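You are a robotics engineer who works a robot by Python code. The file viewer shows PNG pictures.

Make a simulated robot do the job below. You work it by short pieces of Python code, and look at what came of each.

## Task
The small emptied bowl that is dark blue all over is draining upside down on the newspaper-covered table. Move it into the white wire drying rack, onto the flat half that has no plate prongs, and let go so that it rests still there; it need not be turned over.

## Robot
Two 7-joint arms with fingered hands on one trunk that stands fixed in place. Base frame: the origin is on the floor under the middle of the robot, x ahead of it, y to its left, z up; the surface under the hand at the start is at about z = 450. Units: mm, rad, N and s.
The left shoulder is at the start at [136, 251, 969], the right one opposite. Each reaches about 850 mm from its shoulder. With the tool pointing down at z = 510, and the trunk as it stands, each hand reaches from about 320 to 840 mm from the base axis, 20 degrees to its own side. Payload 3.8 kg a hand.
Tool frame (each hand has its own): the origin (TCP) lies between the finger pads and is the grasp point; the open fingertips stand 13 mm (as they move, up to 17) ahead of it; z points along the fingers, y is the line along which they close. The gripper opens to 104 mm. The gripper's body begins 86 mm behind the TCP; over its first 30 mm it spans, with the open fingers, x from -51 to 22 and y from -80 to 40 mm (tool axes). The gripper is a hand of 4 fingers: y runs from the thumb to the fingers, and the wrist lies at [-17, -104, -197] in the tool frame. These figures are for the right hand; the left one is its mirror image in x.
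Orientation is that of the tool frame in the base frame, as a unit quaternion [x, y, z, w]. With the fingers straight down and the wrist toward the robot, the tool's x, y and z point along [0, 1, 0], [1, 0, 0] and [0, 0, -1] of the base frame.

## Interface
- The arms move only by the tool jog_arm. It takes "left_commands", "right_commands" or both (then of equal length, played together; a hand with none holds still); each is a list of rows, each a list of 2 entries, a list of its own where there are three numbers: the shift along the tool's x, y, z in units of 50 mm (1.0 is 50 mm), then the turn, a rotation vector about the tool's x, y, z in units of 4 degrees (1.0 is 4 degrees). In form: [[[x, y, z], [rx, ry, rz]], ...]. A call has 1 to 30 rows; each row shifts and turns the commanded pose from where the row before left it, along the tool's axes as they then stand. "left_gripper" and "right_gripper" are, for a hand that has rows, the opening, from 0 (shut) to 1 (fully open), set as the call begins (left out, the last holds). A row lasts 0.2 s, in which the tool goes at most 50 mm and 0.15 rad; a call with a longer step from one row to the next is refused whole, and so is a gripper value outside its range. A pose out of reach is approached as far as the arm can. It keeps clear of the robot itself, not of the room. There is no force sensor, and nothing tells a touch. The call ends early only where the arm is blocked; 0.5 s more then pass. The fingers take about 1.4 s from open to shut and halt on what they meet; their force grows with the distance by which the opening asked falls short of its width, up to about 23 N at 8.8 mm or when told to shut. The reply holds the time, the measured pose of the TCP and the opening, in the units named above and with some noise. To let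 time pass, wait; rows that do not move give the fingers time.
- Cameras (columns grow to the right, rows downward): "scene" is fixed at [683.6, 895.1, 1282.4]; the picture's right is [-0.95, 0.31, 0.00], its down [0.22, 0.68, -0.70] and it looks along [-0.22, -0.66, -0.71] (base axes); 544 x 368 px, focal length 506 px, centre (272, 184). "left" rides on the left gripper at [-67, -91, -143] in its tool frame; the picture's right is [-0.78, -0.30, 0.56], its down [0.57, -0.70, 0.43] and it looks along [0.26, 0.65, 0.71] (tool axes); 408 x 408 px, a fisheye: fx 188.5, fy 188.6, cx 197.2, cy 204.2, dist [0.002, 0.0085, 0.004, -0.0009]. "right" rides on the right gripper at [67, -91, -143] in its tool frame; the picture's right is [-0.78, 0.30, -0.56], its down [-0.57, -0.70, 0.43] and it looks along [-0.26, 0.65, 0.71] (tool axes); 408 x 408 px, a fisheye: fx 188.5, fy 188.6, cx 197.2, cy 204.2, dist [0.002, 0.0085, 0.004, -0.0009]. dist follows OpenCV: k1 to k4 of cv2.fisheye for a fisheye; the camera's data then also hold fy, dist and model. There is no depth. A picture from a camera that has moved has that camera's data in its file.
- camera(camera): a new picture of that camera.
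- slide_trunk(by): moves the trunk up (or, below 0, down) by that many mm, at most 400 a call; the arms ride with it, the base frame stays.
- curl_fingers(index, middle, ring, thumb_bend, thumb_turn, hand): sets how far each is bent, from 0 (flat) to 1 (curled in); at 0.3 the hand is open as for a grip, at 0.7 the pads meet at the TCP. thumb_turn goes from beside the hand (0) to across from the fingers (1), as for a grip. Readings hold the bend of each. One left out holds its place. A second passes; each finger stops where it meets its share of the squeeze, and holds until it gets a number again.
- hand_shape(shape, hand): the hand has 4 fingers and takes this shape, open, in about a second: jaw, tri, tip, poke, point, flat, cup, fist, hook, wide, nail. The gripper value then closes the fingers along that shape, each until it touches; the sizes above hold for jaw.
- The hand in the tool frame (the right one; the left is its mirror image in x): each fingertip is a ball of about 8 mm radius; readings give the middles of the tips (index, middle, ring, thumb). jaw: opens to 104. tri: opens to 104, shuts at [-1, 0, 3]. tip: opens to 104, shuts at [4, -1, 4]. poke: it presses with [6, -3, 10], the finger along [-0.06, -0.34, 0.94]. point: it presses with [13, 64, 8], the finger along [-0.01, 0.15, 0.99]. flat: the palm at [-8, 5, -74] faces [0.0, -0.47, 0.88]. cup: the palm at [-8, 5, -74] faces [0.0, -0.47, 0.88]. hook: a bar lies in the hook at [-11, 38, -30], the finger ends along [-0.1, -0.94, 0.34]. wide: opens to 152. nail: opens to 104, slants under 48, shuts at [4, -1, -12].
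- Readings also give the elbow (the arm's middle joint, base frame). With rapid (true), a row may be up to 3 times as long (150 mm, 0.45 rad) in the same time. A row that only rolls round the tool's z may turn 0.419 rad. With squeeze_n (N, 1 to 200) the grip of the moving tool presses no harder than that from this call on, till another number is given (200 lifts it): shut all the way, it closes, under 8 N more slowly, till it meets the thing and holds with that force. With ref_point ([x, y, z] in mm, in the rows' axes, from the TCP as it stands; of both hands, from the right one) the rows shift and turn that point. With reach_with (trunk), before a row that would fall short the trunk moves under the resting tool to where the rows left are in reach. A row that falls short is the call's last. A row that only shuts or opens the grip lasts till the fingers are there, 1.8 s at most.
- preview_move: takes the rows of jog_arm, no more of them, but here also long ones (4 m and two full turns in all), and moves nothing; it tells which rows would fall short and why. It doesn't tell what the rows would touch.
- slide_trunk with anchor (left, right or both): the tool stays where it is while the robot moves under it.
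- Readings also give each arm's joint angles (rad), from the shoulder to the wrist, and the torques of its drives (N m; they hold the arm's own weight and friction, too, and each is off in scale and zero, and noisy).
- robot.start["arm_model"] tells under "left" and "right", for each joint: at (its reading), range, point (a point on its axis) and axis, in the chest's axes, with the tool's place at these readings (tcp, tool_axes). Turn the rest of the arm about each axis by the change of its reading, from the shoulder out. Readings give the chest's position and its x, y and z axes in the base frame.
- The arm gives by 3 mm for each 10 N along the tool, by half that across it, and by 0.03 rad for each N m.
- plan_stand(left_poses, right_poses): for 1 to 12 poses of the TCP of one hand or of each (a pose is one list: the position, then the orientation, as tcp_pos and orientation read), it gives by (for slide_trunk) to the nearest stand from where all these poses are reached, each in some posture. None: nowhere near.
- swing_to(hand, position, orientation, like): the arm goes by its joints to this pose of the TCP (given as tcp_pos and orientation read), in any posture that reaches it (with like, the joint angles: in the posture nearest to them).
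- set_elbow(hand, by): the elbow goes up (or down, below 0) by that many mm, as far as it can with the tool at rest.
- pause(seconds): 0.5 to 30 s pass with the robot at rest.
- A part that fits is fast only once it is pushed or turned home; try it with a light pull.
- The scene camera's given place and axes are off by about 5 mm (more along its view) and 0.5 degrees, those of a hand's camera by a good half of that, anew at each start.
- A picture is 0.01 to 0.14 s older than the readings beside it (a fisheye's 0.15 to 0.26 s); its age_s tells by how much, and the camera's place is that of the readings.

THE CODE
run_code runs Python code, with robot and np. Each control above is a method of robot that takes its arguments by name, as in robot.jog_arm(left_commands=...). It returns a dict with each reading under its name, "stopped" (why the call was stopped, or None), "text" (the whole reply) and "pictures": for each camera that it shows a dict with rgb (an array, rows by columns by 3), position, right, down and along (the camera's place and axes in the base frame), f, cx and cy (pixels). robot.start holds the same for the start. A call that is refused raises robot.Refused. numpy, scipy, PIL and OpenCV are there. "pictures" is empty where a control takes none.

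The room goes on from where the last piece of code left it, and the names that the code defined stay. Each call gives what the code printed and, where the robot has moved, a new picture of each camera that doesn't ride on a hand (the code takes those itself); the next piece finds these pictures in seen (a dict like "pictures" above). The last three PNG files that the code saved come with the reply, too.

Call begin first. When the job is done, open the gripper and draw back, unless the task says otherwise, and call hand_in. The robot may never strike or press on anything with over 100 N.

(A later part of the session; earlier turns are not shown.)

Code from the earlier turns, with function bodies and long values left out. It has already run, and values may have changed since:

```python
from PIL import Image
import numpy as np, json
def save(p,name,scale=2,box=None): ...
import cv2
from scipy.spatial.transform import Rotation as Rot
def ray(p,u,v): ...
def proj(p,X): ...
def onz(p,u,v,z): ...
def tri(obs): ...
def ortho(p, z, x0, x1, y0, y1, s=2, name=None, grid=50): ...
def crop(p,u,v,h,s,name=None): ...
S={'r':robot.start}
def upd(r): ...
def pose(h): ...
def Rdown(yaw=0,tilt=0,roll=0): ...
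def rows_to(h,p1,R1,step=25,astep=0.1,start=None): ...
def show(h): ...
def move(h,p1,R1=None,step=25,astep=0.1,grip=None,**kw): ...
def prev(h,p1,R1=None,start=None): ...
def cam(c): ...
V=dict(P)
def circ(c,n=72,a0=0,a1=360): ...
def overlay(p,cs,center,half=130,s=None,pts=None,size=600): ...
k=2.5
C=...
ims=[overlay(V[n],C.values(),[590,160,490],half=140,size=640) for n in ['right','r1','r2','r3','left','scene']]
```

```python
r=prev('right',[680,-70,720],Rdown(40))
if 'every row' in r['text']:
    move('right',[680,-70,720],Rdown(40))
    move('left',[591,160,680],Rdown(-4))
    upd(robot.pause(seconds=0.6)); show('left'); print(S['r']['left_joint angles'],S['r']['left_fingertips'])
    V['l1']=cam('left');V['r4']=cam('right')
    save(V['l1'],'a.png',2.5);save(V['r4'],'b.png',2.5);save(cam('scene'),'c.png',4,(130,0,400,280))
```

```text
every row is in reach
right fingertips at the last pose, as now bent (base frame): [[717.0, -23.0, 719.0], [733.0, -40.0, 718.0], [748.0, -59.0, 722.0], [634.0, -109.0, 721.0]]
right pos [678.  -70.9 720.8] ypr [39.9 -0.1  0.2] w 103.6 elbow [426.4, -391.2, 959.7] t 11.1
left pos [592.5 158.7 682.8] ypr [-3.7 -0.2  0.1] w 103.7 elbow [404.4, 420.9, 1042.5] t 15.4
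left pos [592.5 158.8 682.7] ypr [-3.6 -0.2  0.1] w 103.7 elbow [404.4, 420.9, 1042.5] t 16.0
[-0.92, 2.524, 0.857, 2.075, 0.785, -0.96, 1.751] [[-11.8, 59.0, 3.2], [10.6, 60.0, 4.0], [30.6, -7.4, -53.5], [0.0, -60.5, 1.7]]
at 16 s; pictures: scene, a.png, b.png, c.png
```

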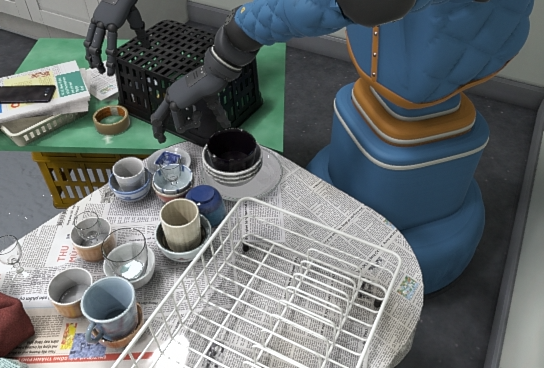

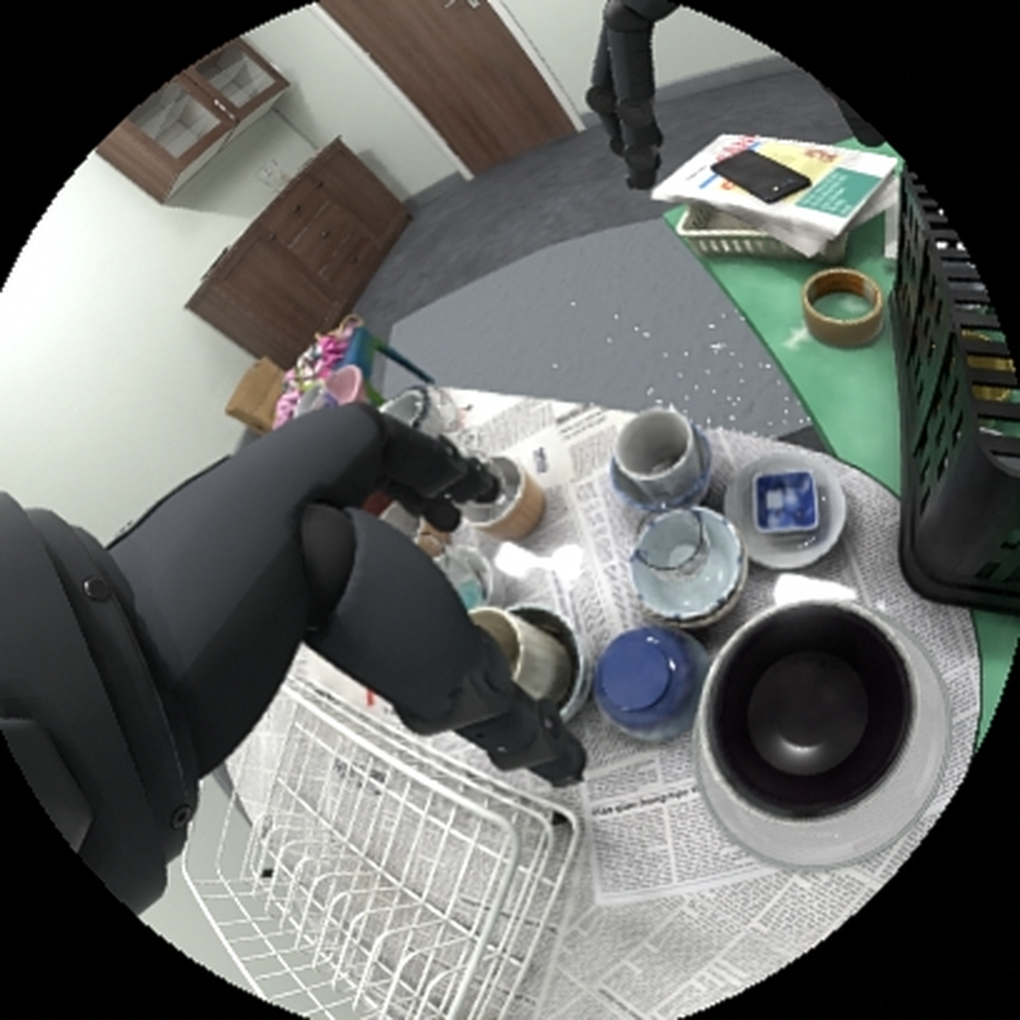

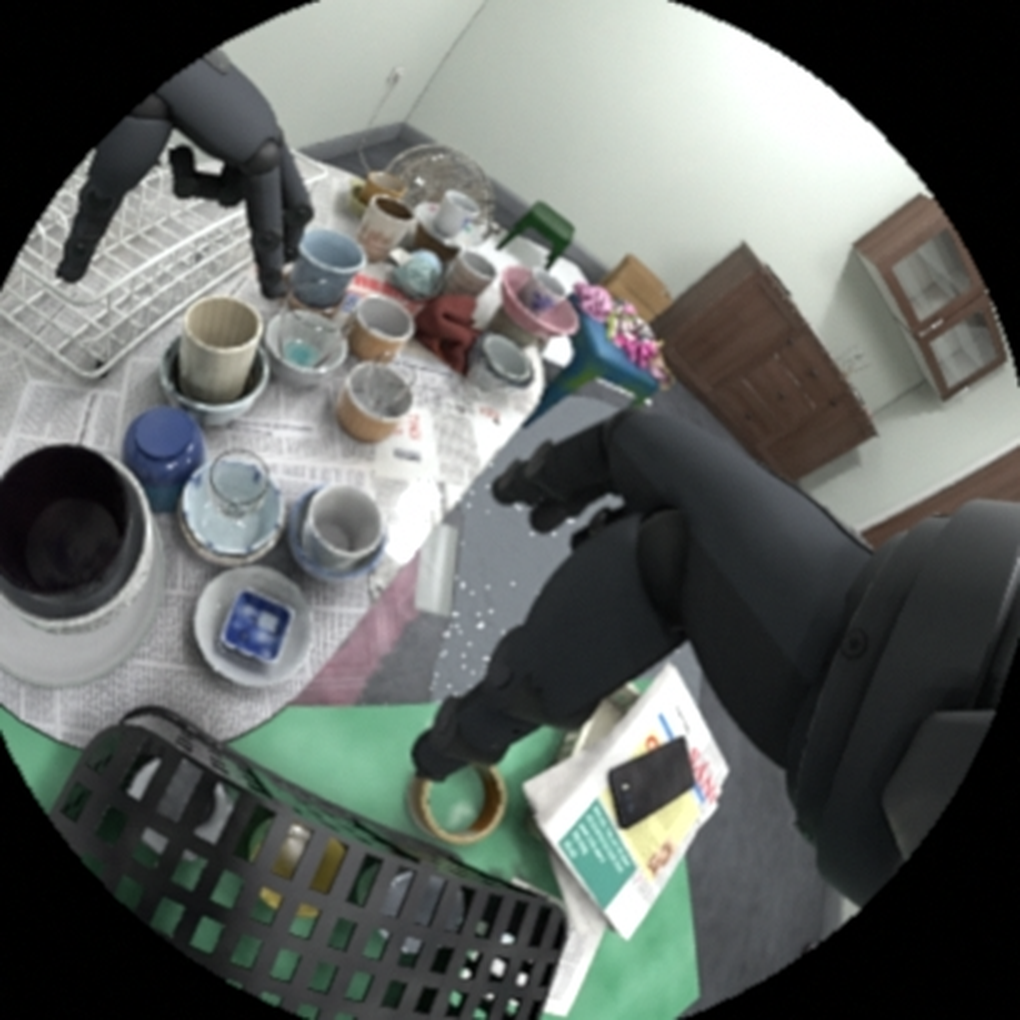

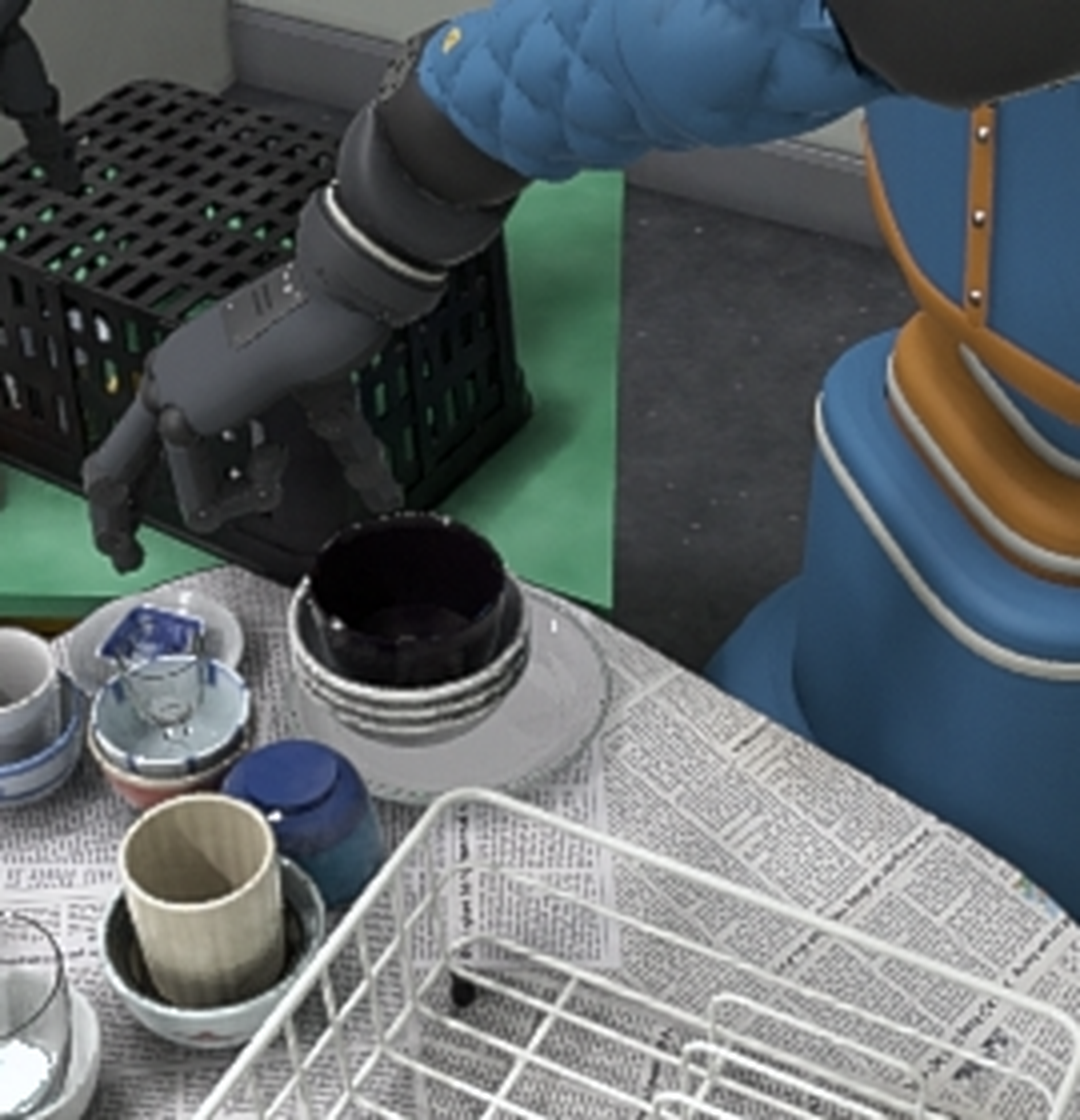

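```python
V['s1']=cam('scene')
def toolplane(p,h,x,s=4,yr=(-100,100),zr=(-130,30),gamma=0.55):
    t,R=pose(h)
    ys=yr[0]+np.arange((yr[1]-yr[0])*s)/s; zs=zr[0]+np.arange((zr[1]-zr[0])*s)/s
    Z,Y=np.meshgrid(zs,ys,indexing='ij')
    X=np.stack([np.full_like(Y,x),Y,Z],-1)@R.as_matrix().T+t
    uv=proj(p,X).astype(np.float32)
    im=cv2.remap(p['rgb'],uv[...,0],uv[...,1],cv2.INTER_CUBIC)
    im=np.ascontiguousarray((255*(im/255.)**gamma).astype(np.uint8))
    for y in range(yr[0],yr[1],20):
        for z in range(-120,zr[1],20):
            cv2.drawMarker(im,((y-yr[0])*s,(z-zr[0])*s),(255,0,0),cv2.MARKER_CROSS,6,1)
        cv2.putText(im,str(y),((y-yr[0])*s-10,12),0,0.4,(255,0,0),1)
    for z in range(-120,zr[1],20): cv2.putText(im,str(z),(4,(z-zr[0])*s),0,0.4,(255,0,0),1)
    for f in S['r'][h+'_fingertips']:
        if abs(f[0]-x)<13: cv2.circle(im,(int((f[1]-yr[0])*s),int((f[2]-zr[0])*s)),8*s,(0,255,0),1)
    return im
Image.fromarray(np.vstack([np.hstack([toolplane(V['r4'],'left',31),toolplane(V['s1'],'left',31)]),np.hstack([toolplane(V['r4'],'left',-6),toolplane(V['s1'],'left',0)])])).save('a.png')
C=dict(foot=[591.5,160,508,23.5],rim=[591.5,160,450,44],beige=[651,239,557,34],bb=[651,239,490,54],lb=[642,86.5,502,42],black=[500,82,550,57],plate=[487,78,462,90])
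Image.fromarray(np.hstack([overlay(V[n],C.values(),[590,160,490],half=140,size=760) for n in ['l1','r4']])).save('b.png')
prev('left',[591,160,478],Rdown(-4))
```

```text
left hand would fall short: row 3, 4, 5, 6 (row 3: joint 1, 2 at its end (1 is at the shoulder); short by 12.0 mm and 0.0 rad; another posture of the arm reaches the last pose; with reach_with the robot looks for a place from which the rows are in reach)
left fingertips at the last pose, as now bent (base frame): [[647.0, 143.0, 475.0], [650.0, 166.0, 474.0], [585.0, 190.0, 532.0], [529.0, 164.0, 478.0]]
at 16 s; pictures: scene, a.png, b.png
```

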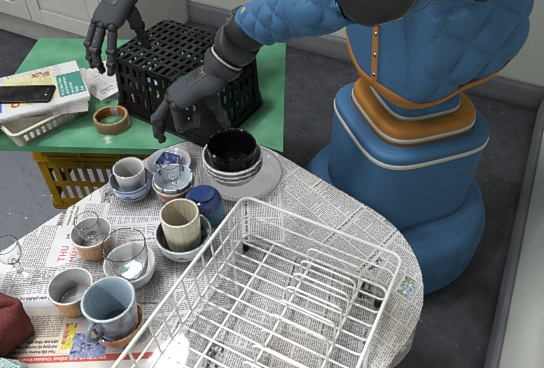

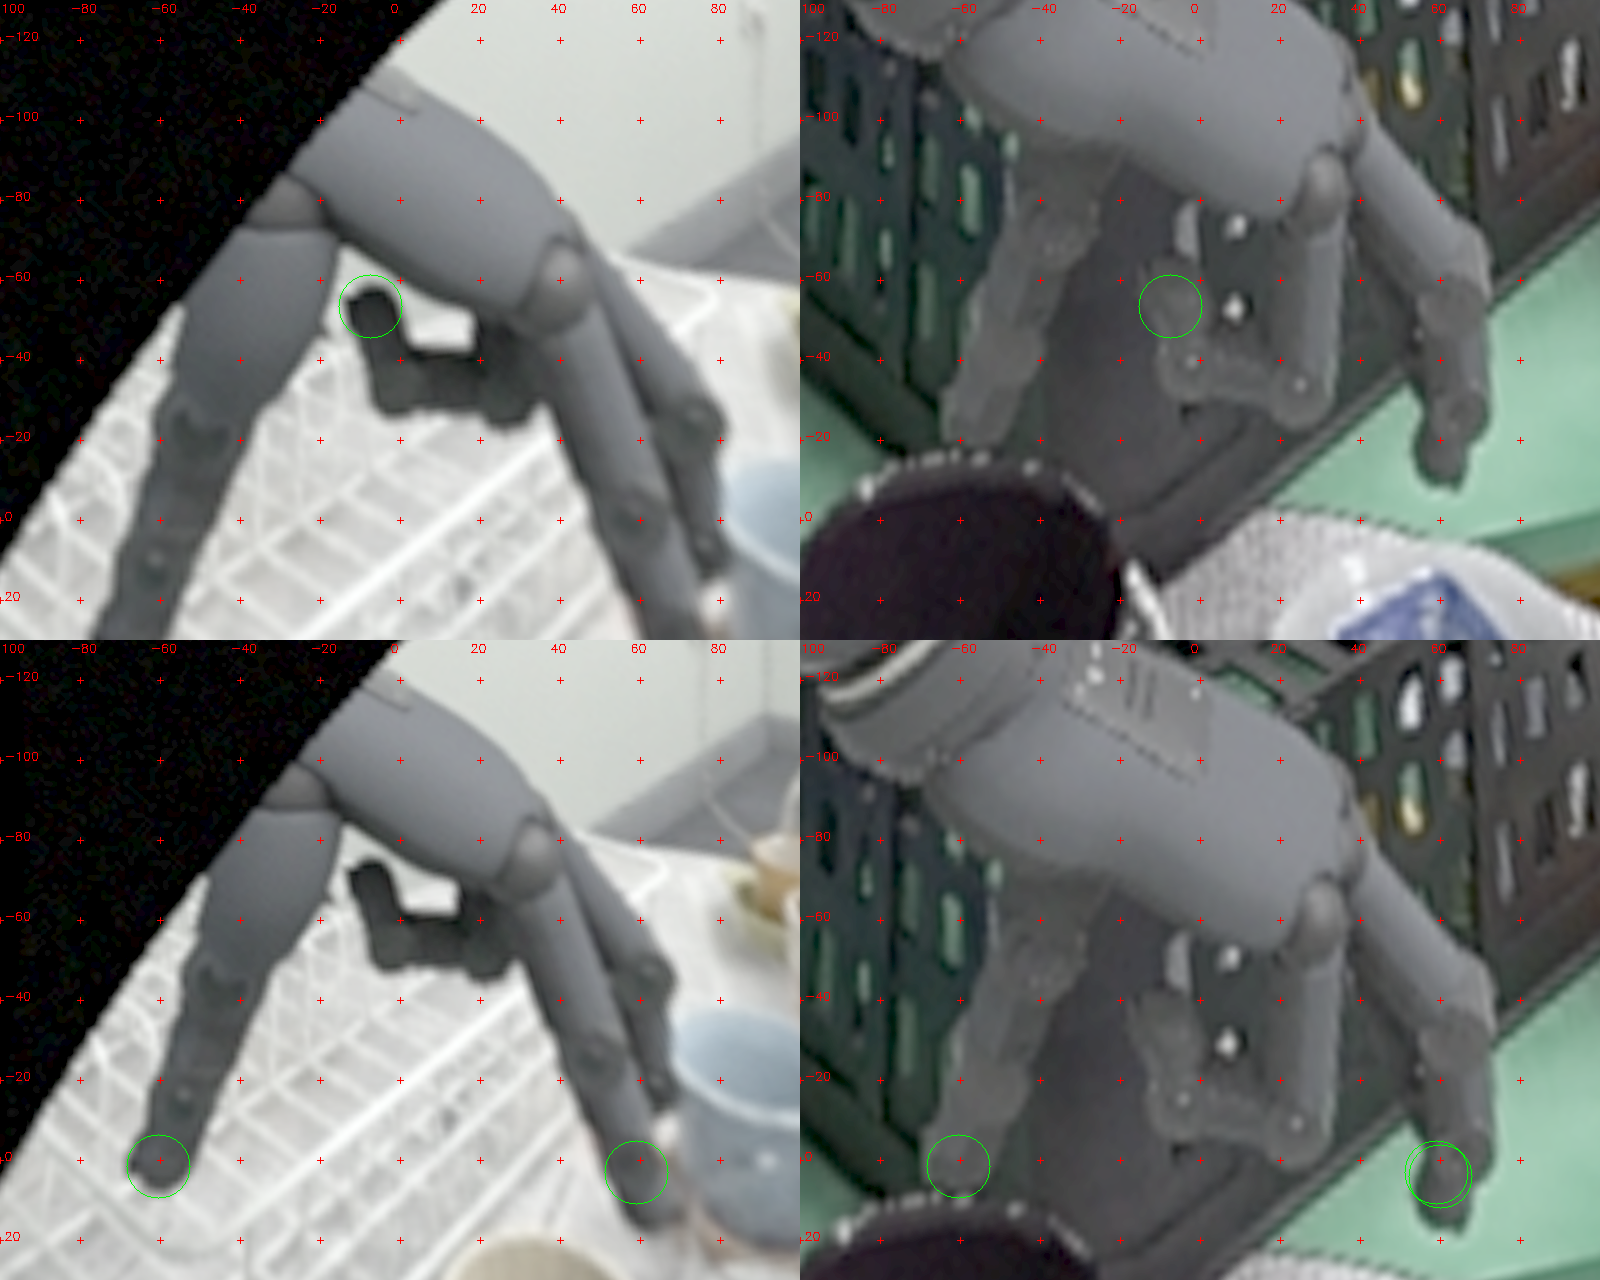

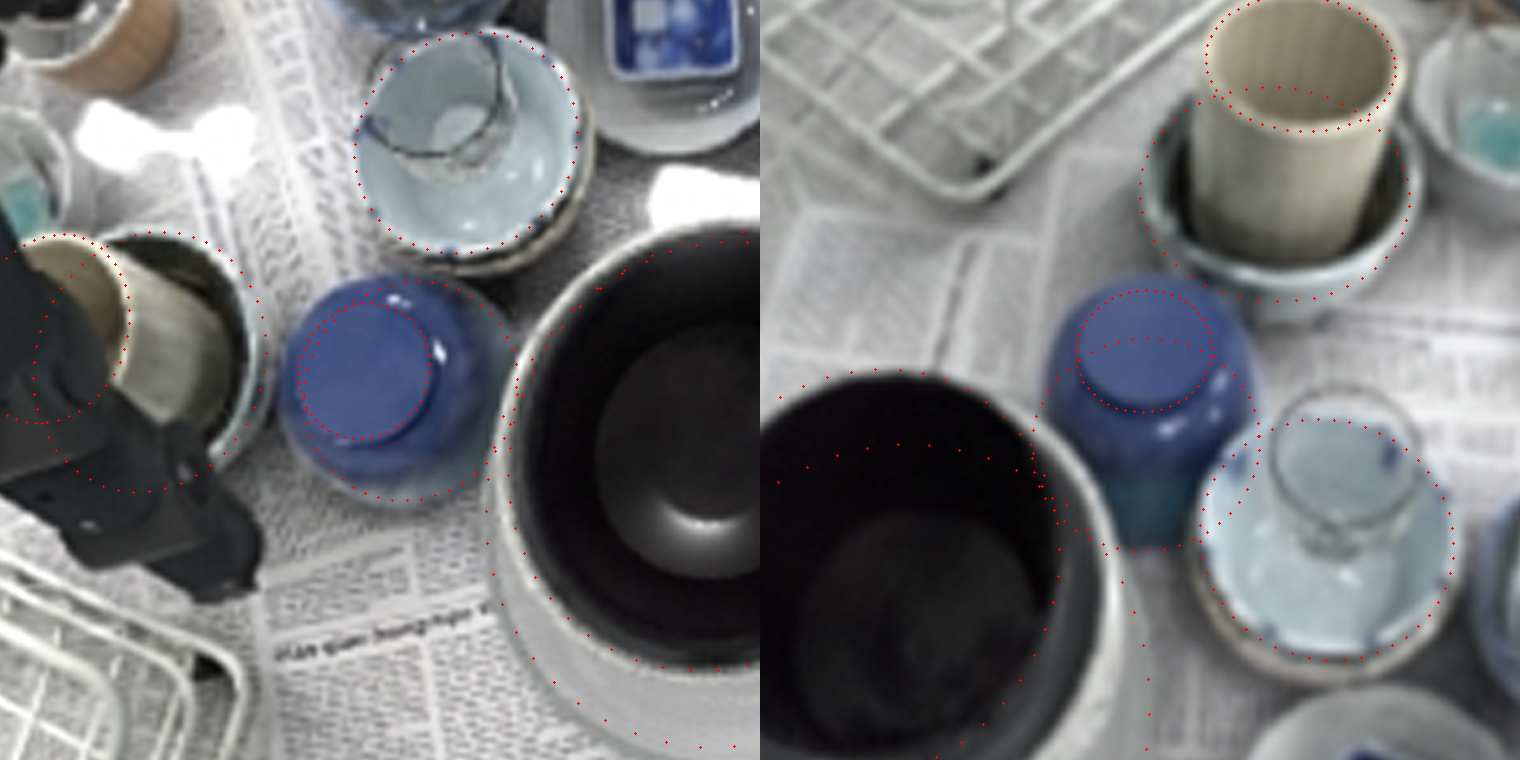

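```python
from scipy.optimize import least_squares
AM=robot.start['arm_model']
def fk(h,q):
    m=AM[h];r=S['r'];A=np.array(r['chest axes']).T;c=np.array(r['chest position'])
    R=np.eye(3);t=np.zeros(3);pts=[]
    for i in range(7):
        p=np.array(m['point'][i]);a=np.array(m['axis'][i]);a=a/np.linalg.norm(a)
        pts.append(A@(R@p+t)+c)
        Ri=Rot.from_rotvec(a*(q[i]-m['at'][i])).as_matrix()
        t=R@(p-Ri@p)+t;R=R@Ri
    return A@(R@np.array(m['tcp'])+t)+c,Rot.from_matrix(A@R@np.array(m['tool_axes']).T),pts
print(fk('left',S['r']['left_joint angles'])[0],pose('left')[0])
def ik(h,p,R,q0):
    lo,hi=np.array(AM[h]['range']).T;mid=(lo+hi)/2;hw=(hi-lo)/2
    def f(q):
        t,Rq,_=fk(h,q)
        return np.r_[(t-p),300*(R.inv()*Rq).as_rotvec(),1.0*((q-mid)/hw)**3]
    s=least_squares(f,np.clip(q0,lo+1e-3,hi-1e-3),bounds=(lo,hi),max_nfev=80)
    return s.x,np.linalg.norm(s.fun[:6]),np.min(np.minimum(s.x-lo,hi-s.x))
rng=np.random.default_rng(0);lo,hi=np.array(AM['left']['range']).T
sols=[]
for i in range(25):
    q,e,mg=ik('left',np.array([591,160,480.]),Rdown(-4),rng.uniform(lo,hi))
    if e<1 and not any(np.abs(q-s).max()<0.3 for s in sols): sols.append(q);print(q.round(2),round(mg,2),fk('left',q)[2][3].round())
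# rack
for nm,p in [('l',V['left']),('s',V['scene'])]:
    pass
print('cornerB',tri([(V['scene'],998/k,640/k),(V['left'],682/k,791/k)]))
print('cornerFar',tri([(V['right'],110/k,229/k),(V['r3'],305/k,203/k),(V['r2'],192/k,211/k)]))
print('foot',tri([(V['scene'],614/k,618/k),(V['left'],753/k,528/k),(V['r4'],97/k,363/k)]))
print('floorX',tri([(V['scene'],678/k,617/k),(V['left'],750/k,569/k)]))
Image.fromarray(np.hstack([ortho(V['scene'],470,300,850,200,720,1.5),ortho(V['left'],470,300,850,200,720,1.5)])).save('a.png')
```

```text
[589.53603959 158.02003774 686.72010101] [592.5 158.8 682.7]
[ 1.13  0.64 -1.48  1.65  0.27 -1.    1.31] 0.86 [338. 420. 783.]
[ 1.29  0.64 -1.72  1.65 -2.85  0.96 -1.67] 0.02 [363. 419. 814.]
[ 0.53  0.3  -0.55  1.65  0.05 -1.11  0.54] 0.7 [228. 331. 671.]
[ 0.77  0.53 -0.97  1.65  0.17 -1.07  0.93] 0.86 [279. 394. 719.]
cornerB (array([312.5, 473.2, 577.5]), [1.6, 1.6])
cornerFar (array([813.6, 534.2, 575. ]), [2.0, 1.2, 1.9])
foot (array([533.8, 283.9, 461.8]), [4.2, 4.8, 3.2])
floorX (array([489.1, 312.3, 473.3]), [3.3, 3.3])
at 16 s; pictures: a.png
```

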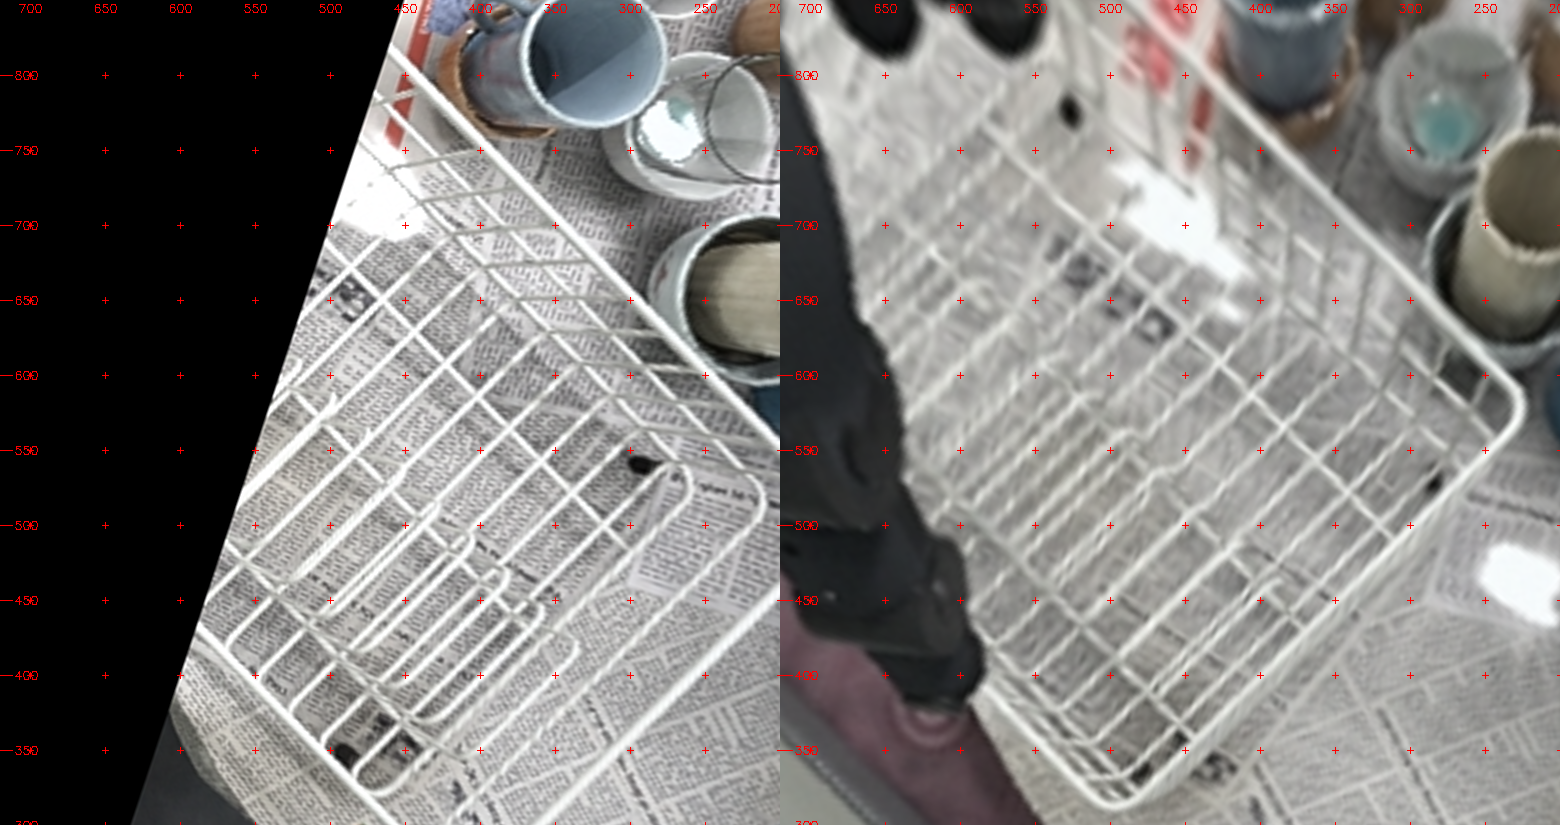

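```python
print('wall',[onz(V['left'],u/k,v/k,0).round() for u,v in [(400,735),(600,860),(800,925)]], onz(V['scene'],1270/k,900/k,0).round(), onz(V['scene'],1350/k,340/k,0).round())
move('left',[520,330,860],Rdown(0),step=35)
qc=np.array(S['r']['left_joint angles']);print(qc)
for tgt,yaw in [([520,330,860],0),([560,330,820],10)]:
  for q0 in ([1.13,0.64,-1.48,1.65,0.27,-1.,1.31],):
    q,e,mg=ik('left',np.array(tgt,float),Rdown(yaw),np.array(q0)); print(q.round(2),e,mg)
    for s in np.linspace(0,1,9):
        t,R,pts=fk('left',qc+(q-qc)*s); print(t.round(),pts[3].round(),pts[5].round())
```

```text
wall [array([ 736., 1271.,    0.]), array([242., 829.,   0.]), array([-56., 509.,   0.])] [-99. 519.   0.] [-790. -216.    0.]
left pos [519.2 330.8 861.1] ypr [-0.3  0.5 -0.3] w 103.7 elbow [200.2, 561.1, 1042.5] t 18.1
[-0.178  1.812  0.738  2.304  1.368 -1.194  0.967]
[ 1.83  1.39 -1.18  2.3   1.28 -1.43  0.91] 0.004437204554762574 0.21164816364053207
[518. 328. 864.] [ 202.  557. 1044.] [ 414.  347. 1061.]
[512. 357. 866.] [ 180.  563. 1035.] [ 405.  368. 1062.]
[506. 376. 864.] [ 165.  568. 1021.] [ 398.  384. 1060.]
[502. 383. 860.] [ 159.  570. 1003.] [ 395.  394. 1055.]
[502. 381. 855.] [161. 572. 986.] [ 395.  396. 1050.]
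[505. 371. 852.] [171. 571. 973.] [ 398.  392. 1047.]
[510. 357. 851.] [186. 569. 965.] [ 404.  381. 1047.]
[515. 342. 854.] [205. 566. 966.] [ 411.  365. 1050.]
[520. 330. 860.] [223. 561. 976.] [ 416.  347. 1057.]
[ 1.82  1.28 -1.33  2.22  1.09 -1.43  1.12] 0.0032429318219015664 0.2961074122214007
[518. 328. 864.] [ 202.  557. 1044.] [ 414.  347. 1061.]
[515. 364. 860.] [ 179.  564. 1030.] [ 408.  373. 1056.]
[512. 386. 852.] [ 166.  569. 1011.] [ 404.  392. 1047.]
[513. 395. 840.] [163. 571. 988.] [ 405.  402. 1035.]
[518. 391. 828.] [170. 571. 968.] [ 411.  403. 1024.]
[526. 377. 819.] [187. 569. 954.] [ 421.  393. 1015.]
[537. 359. 814.] [210. 564. 948.] [ 433.  376. 1011.]
[549. 342. 814.] [235. 557. 953.] [ 445.  353. 1012.]
[560. 330. 820.] [258. 549. 969.] [ 454.  328. 1017.]
at 18 s; pictures: scene
```

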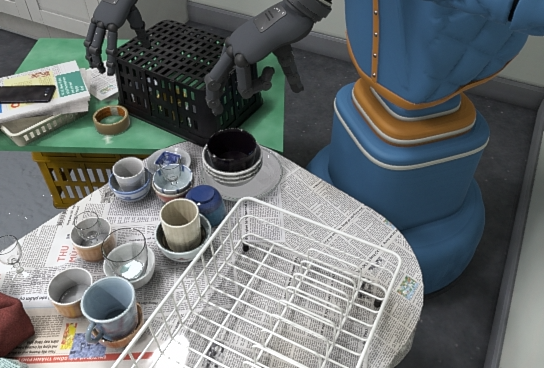

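```python
r=upd(robot.swing_to(hand='left',position=[560,330,820],orientation=Rdown(10).as_quat().tolist(),like=q.tolist()))
show('left');print(r['left_joint angles'])
move('left',[600,420,720],Rdown(40))
upd(robot.pause(seconds=0.6)); V['l2']=cam('left'); save(V['l2'],'a.png',2.5);print(S['r']['left_joint angles'])
prev('left',[600,420,495],Rdown(44))
```

```text
left pos [562.9 330.1 821.6] ypr [10.1 -0.1 -0.2] w 103.7 elbow [253.6, 549.9, 977.3] t 23.0
[-1.169, 1.854, 1.696, 2.236, 1.122, -1.426, 1.136]
left pos [597.3 421.1 716.8] ypr [40.2  0.1  0.4] w 103.7 elbow [272.6, 542.4, 985.1] t 25.3
[-0.939, 1.927, 1.073, 2.014, 0.906, -1.328, 1.635]
every row is in reach
left fingertips at the last pose, as now bent (base frame): [[650.0, 451.0, 494.0], [635.0, 468.0, 493.0], [574.0, 436.0, 551.0], [556.0, 377.0, 496.0]]
at 26 s; pictures: scene, a.png
```

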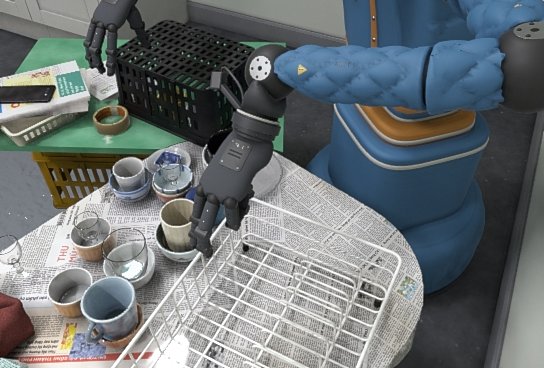

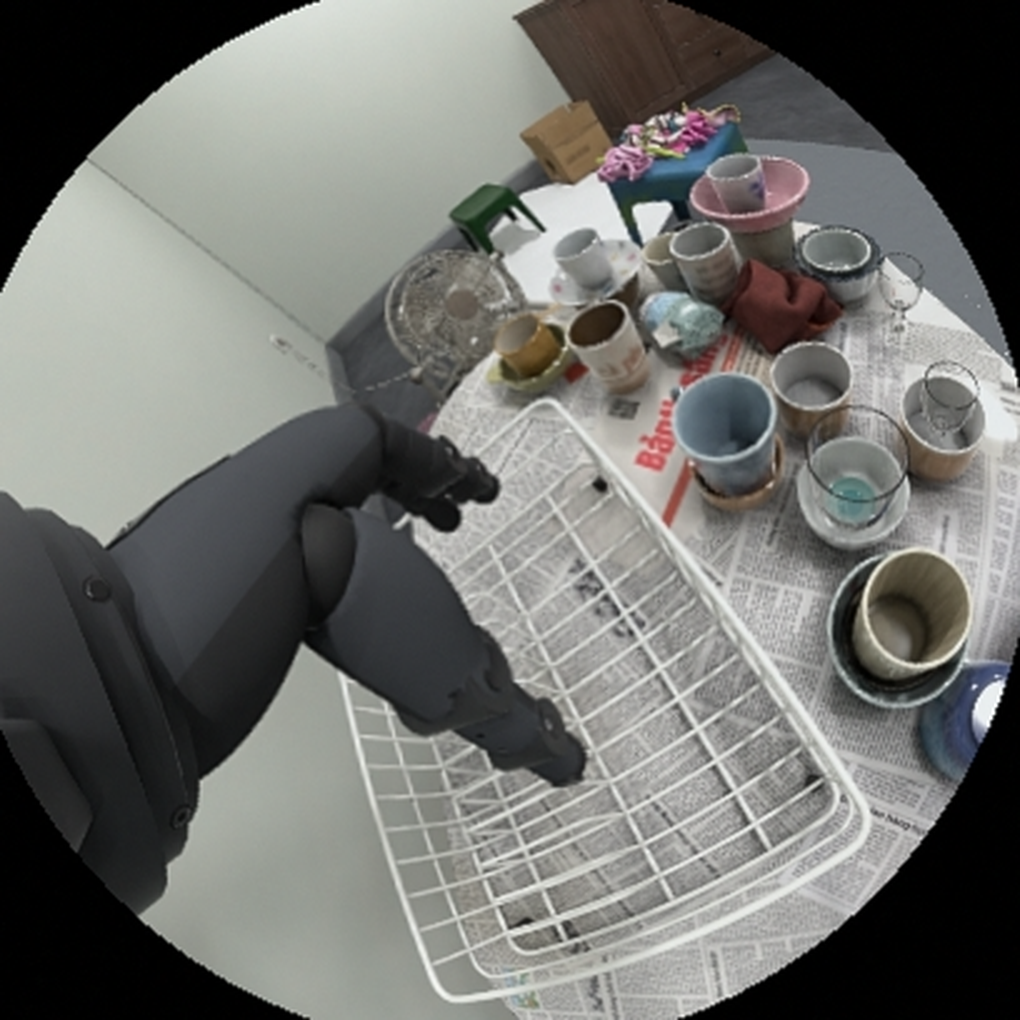

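```python
print(r['text'][:300])
def ik2(h,p,R,q0,ez):
    lo,hi=np.array(AM[h]['range']).T
    def f(q):
        t,Rq,pts=fk(h,q)
        return np.r_[(t-p),300*(R.inv()*Rq).as_rotvec(),0.05*(pts[3][2]-ez)]
    s=least_squares(f,np.clip(q0,lo+1e-3,hi-1e-3),bounds=(lo,hi),max_nfev=80)
    return s.x,np.linalg.norm(s.fun[:6]),np.min(np.minimum(s.x-lo,hi-s.x))
move('left',[520,350,800],Rdown(0),step=35)
qc=np.array(S['r']['left_joint angles']);print(qc)
for ez in (850,780):
    q,e,mg=ik2('left',np.array([540,330,760.]),Rdown(0),np.array([0.6,0.8,-0.5,2.1,1,-1.4,1]),ez); print(q.round(2),e,mg)
    for s in np.linspace(0,1,9):
        t,R,pts=fk('left',qc+(q-qc)*s); print(t.round(),pts[3].round(),pts[5].round())
```

```text
time_s: 23.0
left_tcp_pos: [562.9, 330.1, 821.6]
left_orientation: [0.642, 0.767, -0.001, 0.002]
left_grip_width: 103.7
left_shape: tri
left_bend: [0.3, 0.3, 0.95, 0.3, 0.98]
left_fingertips: [[-11.8, 59.0, 3.2], [10.6, 60.0, 4.0], [30.6, -7.4, -53.5], [0.0, -60.5, 1.7]]
left_joint angles: [-1.169, 
left pos [520.5 349.4 802.2] ypr [-0.5  0.  -0.3] w 103.7 elbow [187.6, 569.3, 987.2] t 28.1
[-0.632  1.669  1.035  2.328  1.168 -1.169  0.934]
[ 0.78  1.12 -0.34  2.27  0.89 -1.5   0.76] 1.2137947419503294e-13 0.24328106900548319
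[516. 347. 806.] [190. 567. 993.] [ 411.  365. 1002.]
[511. 378. 804.] [171. 571. 981.] [ 404.  384. 1000.]
[506. 400. 798.] [158. 572. 964.] [400. 399. 993.]
[503. 411. 788.] [151. 571. 942.] [397. 407. 985.]
[504. 412. 778.] [151. 568. 919.] [399. 410. 975.]
[508. 402. 768.] [160. 563. 896.] [404. 404. 966.]
[516. 384. 761.] [176. 555. 875.] [413. 392. 959.]
[527. 360. 758.] [200. 546. 859.] [424. 373. 955.]
[540. 330. 760.] [228. 534. 850.] [436. 347. 957.]
[ 0.68  0.84 -0.09  2.27  0.77 -1.72  0.56] 3.131295266986526e-13 0.2433183544942077
[516. 347. 806.] [190. 567. 993.] [ 411.  365. 1002.]
[509. 390. 806.] [164. 572. 974.] [ 401.  391. 1001.]
[501. 421. 799.] [144. 572. 947.] [392. 411. 994.]
[494. 438. 788.] [135. 568. 915.] [387. 423. 984.]
[492. 440. 774.] [136. 560. 881.] [388. 426. 971.]
[497. 428. 762.] [148. 548. 847.] [394. 420. 960.]
[508. 404. 753.] [170. 532. 817.] [405. 405. 952.]
[523. 371. 752.] [202. 512. 794.] [420. 380. 950.]
[540. 330. 760.] [240. 488. 780.] [436. 347. 957.]
at 28 s; pictures: scene
```

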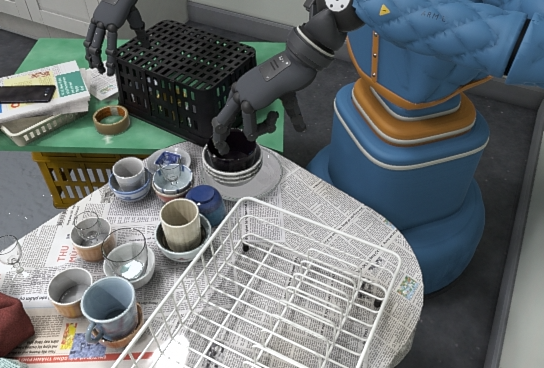

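```python
q,e,mg=ik2('left',np.array([540,330,760.]),Rdown(0),np.array([0.6,0.8,-0.5,2.1,1,-1.4,1]),830);print(q.round(2))
r=upd(robot.swing_to(hand='left',position=[540,330,760],orientation=Rdown(0).as_quat().tolist(),like=q.tolist()))
show('left');print(r['left_joint angles'])
rows=rows_to('left',[591,160,660],Rdown(-4),40)+rows_to('left',[591,160,478],Rdown(-4),30,start=(np.array([591,160,660.]),Rdown(-4)))
print(robot.preview_move(left_commands=rows)['text'])
```

```text
[ 0.74  1.05 -0.25  2.27  0.87 -1.56  0.71]
left pos [539.7 330.1 760.1] ypr [-0.2  0.2 -0.1] w 103.7 elbow [233.7, 526.5, 823.7] t 32.1
[0.747, 1.04, -0.236, 2.29, 0.88, -1.59, 0.714]
every row is in reach
left fingertips at the last pose, as now bent (base frame): [[651.0, 144.0, 475.0], [654.0, 167.0, 474.0], [588.0, 191.0, 532.0], [533.0, 164.0, 477.0]]
at 32 s; pictures: scene
```

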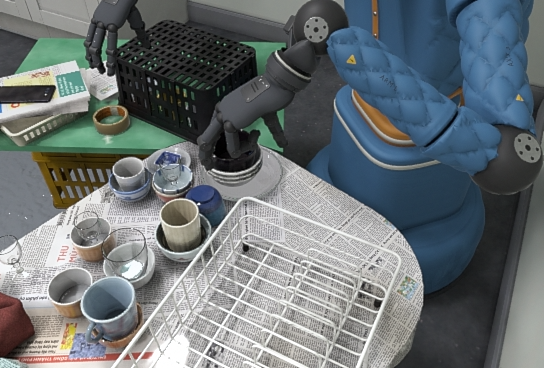

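```python
move('left',[591,160,680],Rdown(-4),step=30)
move('left',[591,160,600],Rdown(-4),step=15)
upd(robot.pause(seconds=0.6)); show('left'); print(S['r']['left_joint angles'])
def tips(h='left',dz=0):
    t,R=pose(h); return R.apply(np.array(S['r'][h+'_fingertips']))+t+[0,0,dz]
def look(tag,zg=None,half=120):
    V['l'+tag]=cam('left');V['r'+tag]=cam('right');V['s'+tag]=cam('scene')
    T=tips()[[0,1,3]]
    cs=list(C.values())
    if zg: cs=cs+[[t[0],t[1],zg,9] for t in T]
    Image.fromarray(overlay(V['l'+tag],cs,[590,160,510],half=half,size=900,pts=T)).save('a.png')
    Image.fromarray(np.hstack([overlay(V[n+tag],cs,[590,160,520],half=half,size=760,pts=T) for n in 'rs'])).save('b.png')
look('A',495)
Image.fromarray(np.hstack([ortho(V['l2'],470,400,850,230,650,1.8),ortho(V['r3'],470,400,850,230,650,1.8)])).save('c.png')
```

```text
left pos [590.5 157.  680.6] ypr [-4.   0.1  0.2] w 103.7 elbow [322.4, 396.2, 750.1] t 33.9
left pos [592.9 162.2 600.1] ypr [-4.1 -0.4 -0.1] w 103.7 elbow [292.5, 403.5, 731.2] t 35.5
left pos [592.8 162.3 600.1] ypr [-4.  -0.4 -0.1] w 103.7 elbow [292.5, 403.5, 731.2] t 36.1
[0.822, 0.557, -0.782, 1.97, 0.298, -1.428, 0.806]
at 36 s; pictures: scene, a.png, b.png, c.png
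```

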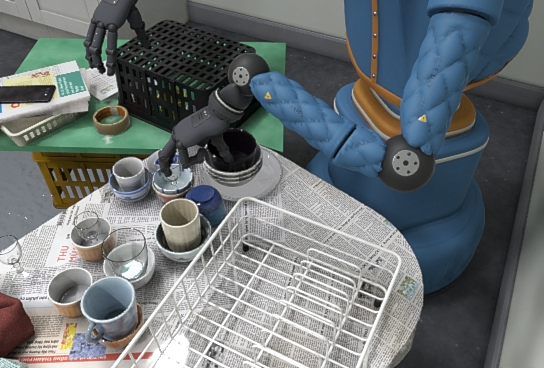

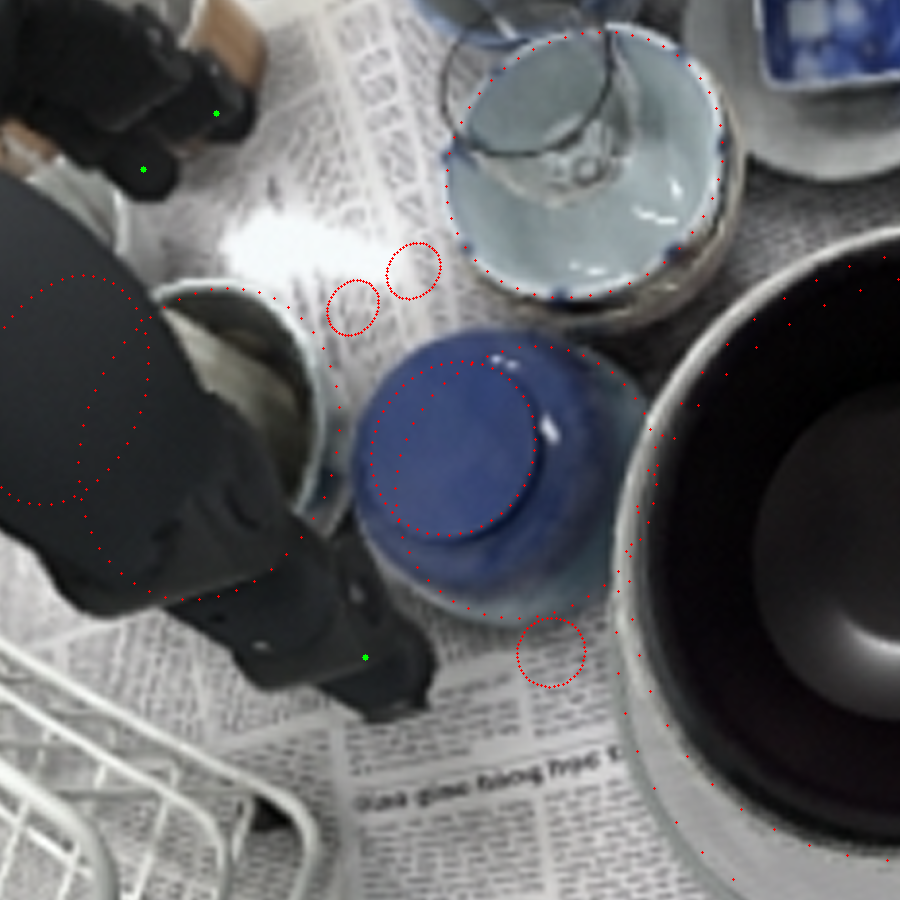

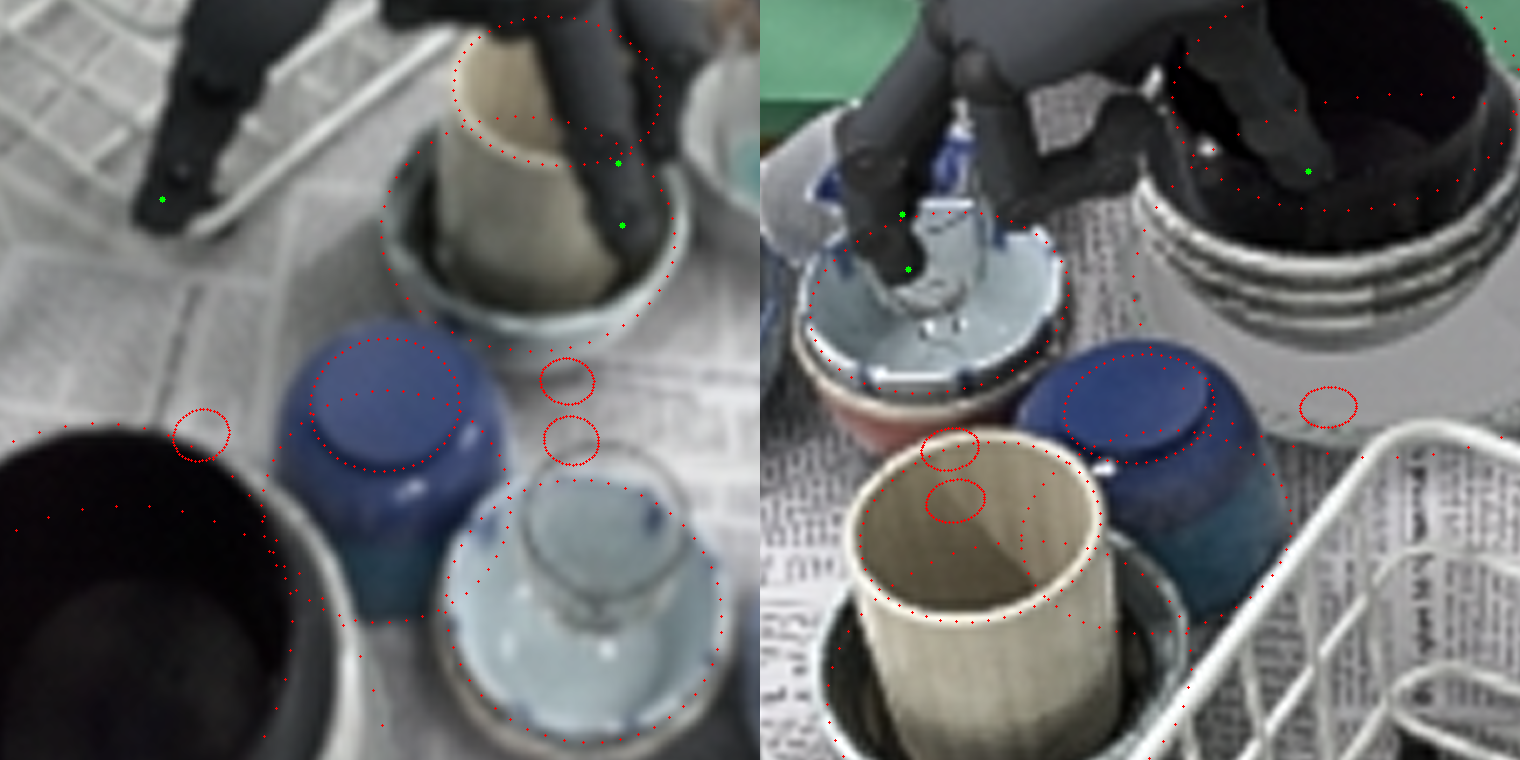

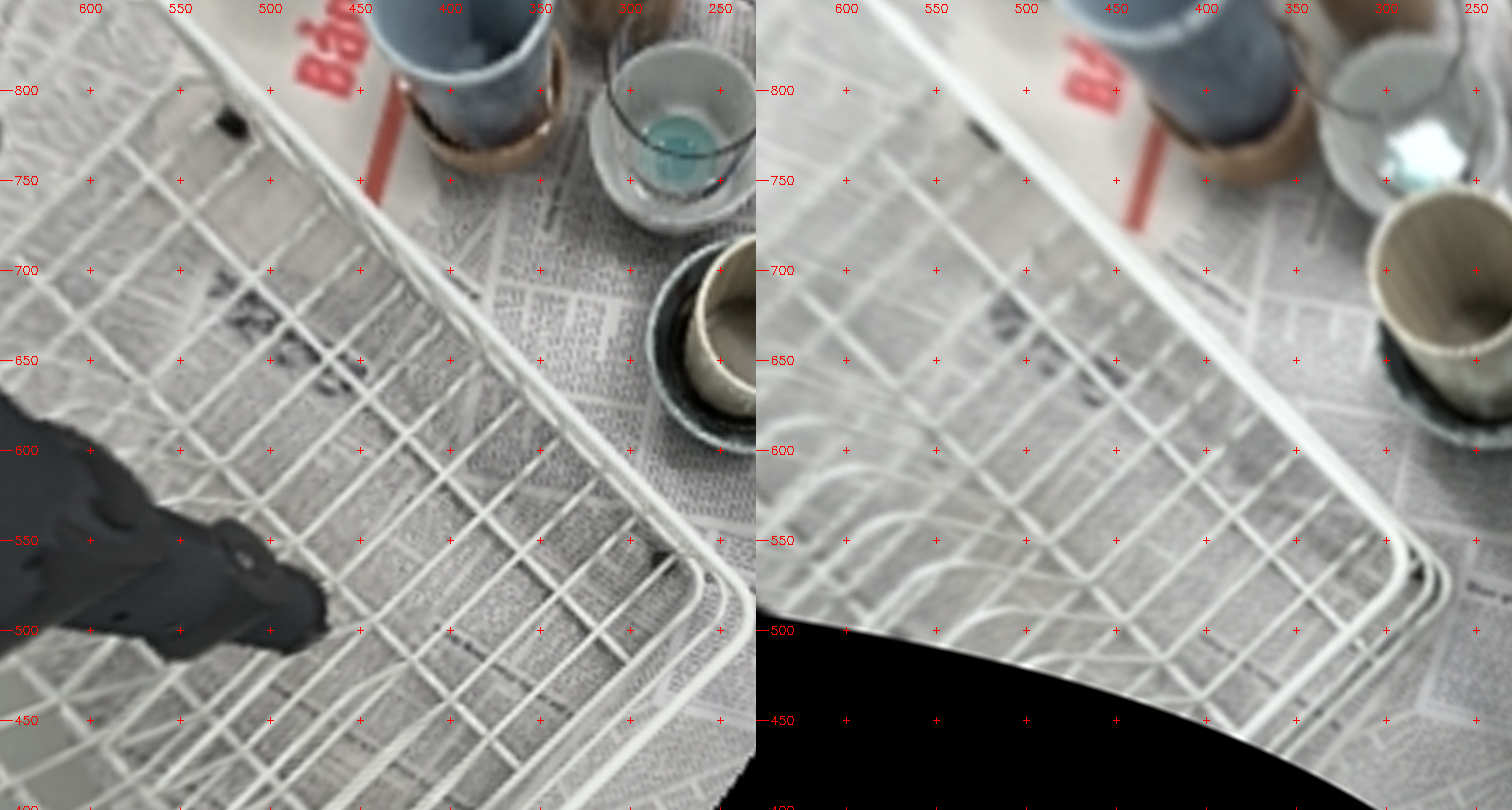

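```python
upd(robot.set_elbow(hand='left',by=70)); show('left')
move('left',[591,160,570],Rdown(-3.5),step=10)
move('left',[591,160,535],Rdown(-3.5),step=8)
upd(robot.pause(seconds=0.6)); show('left'); print(S['r']['left_joint angles'],S['r']['left_joint torques'],tips().round(1))
look('B',495)
```

```text
left pos [593.  162.2 600. ] ypr [-4.  -0.4 -0.1] w 103.7 elbow [333.4, 442.3, 794.8] t 37.3
left pos [592.4 160.  570.6] ypr [-3.6  0.3  0.2] w 103.7 elbow [328.0, 437.6, 784.9] t 38.5
left pos [590.1 160.5 535.4] ypr [-3.6  0.  -0.2] w 103.7 elbow [319.2, 433.6, 770.3] t 39.8
left pos [589.9 160.8 534.9] ypr [-3.5 -0.1 -0.1] w 103.7 elbow [318.2, 432.8, 773.7] t 40.4
[1.035, 0.681, -1.232, 1.843, 0.309, -1.189, 1.143] [12.21, 3.22, 6.99, 3.54, -0.68, 0.37, 0.06] [[648.1 145.4 531.8]
 [650.4 167.7 531. ]
 [584.3 191.9 588.3]
 [529.5 164.5 533.1]]
at 40 s; pictures: scene, a.png, b.png
```

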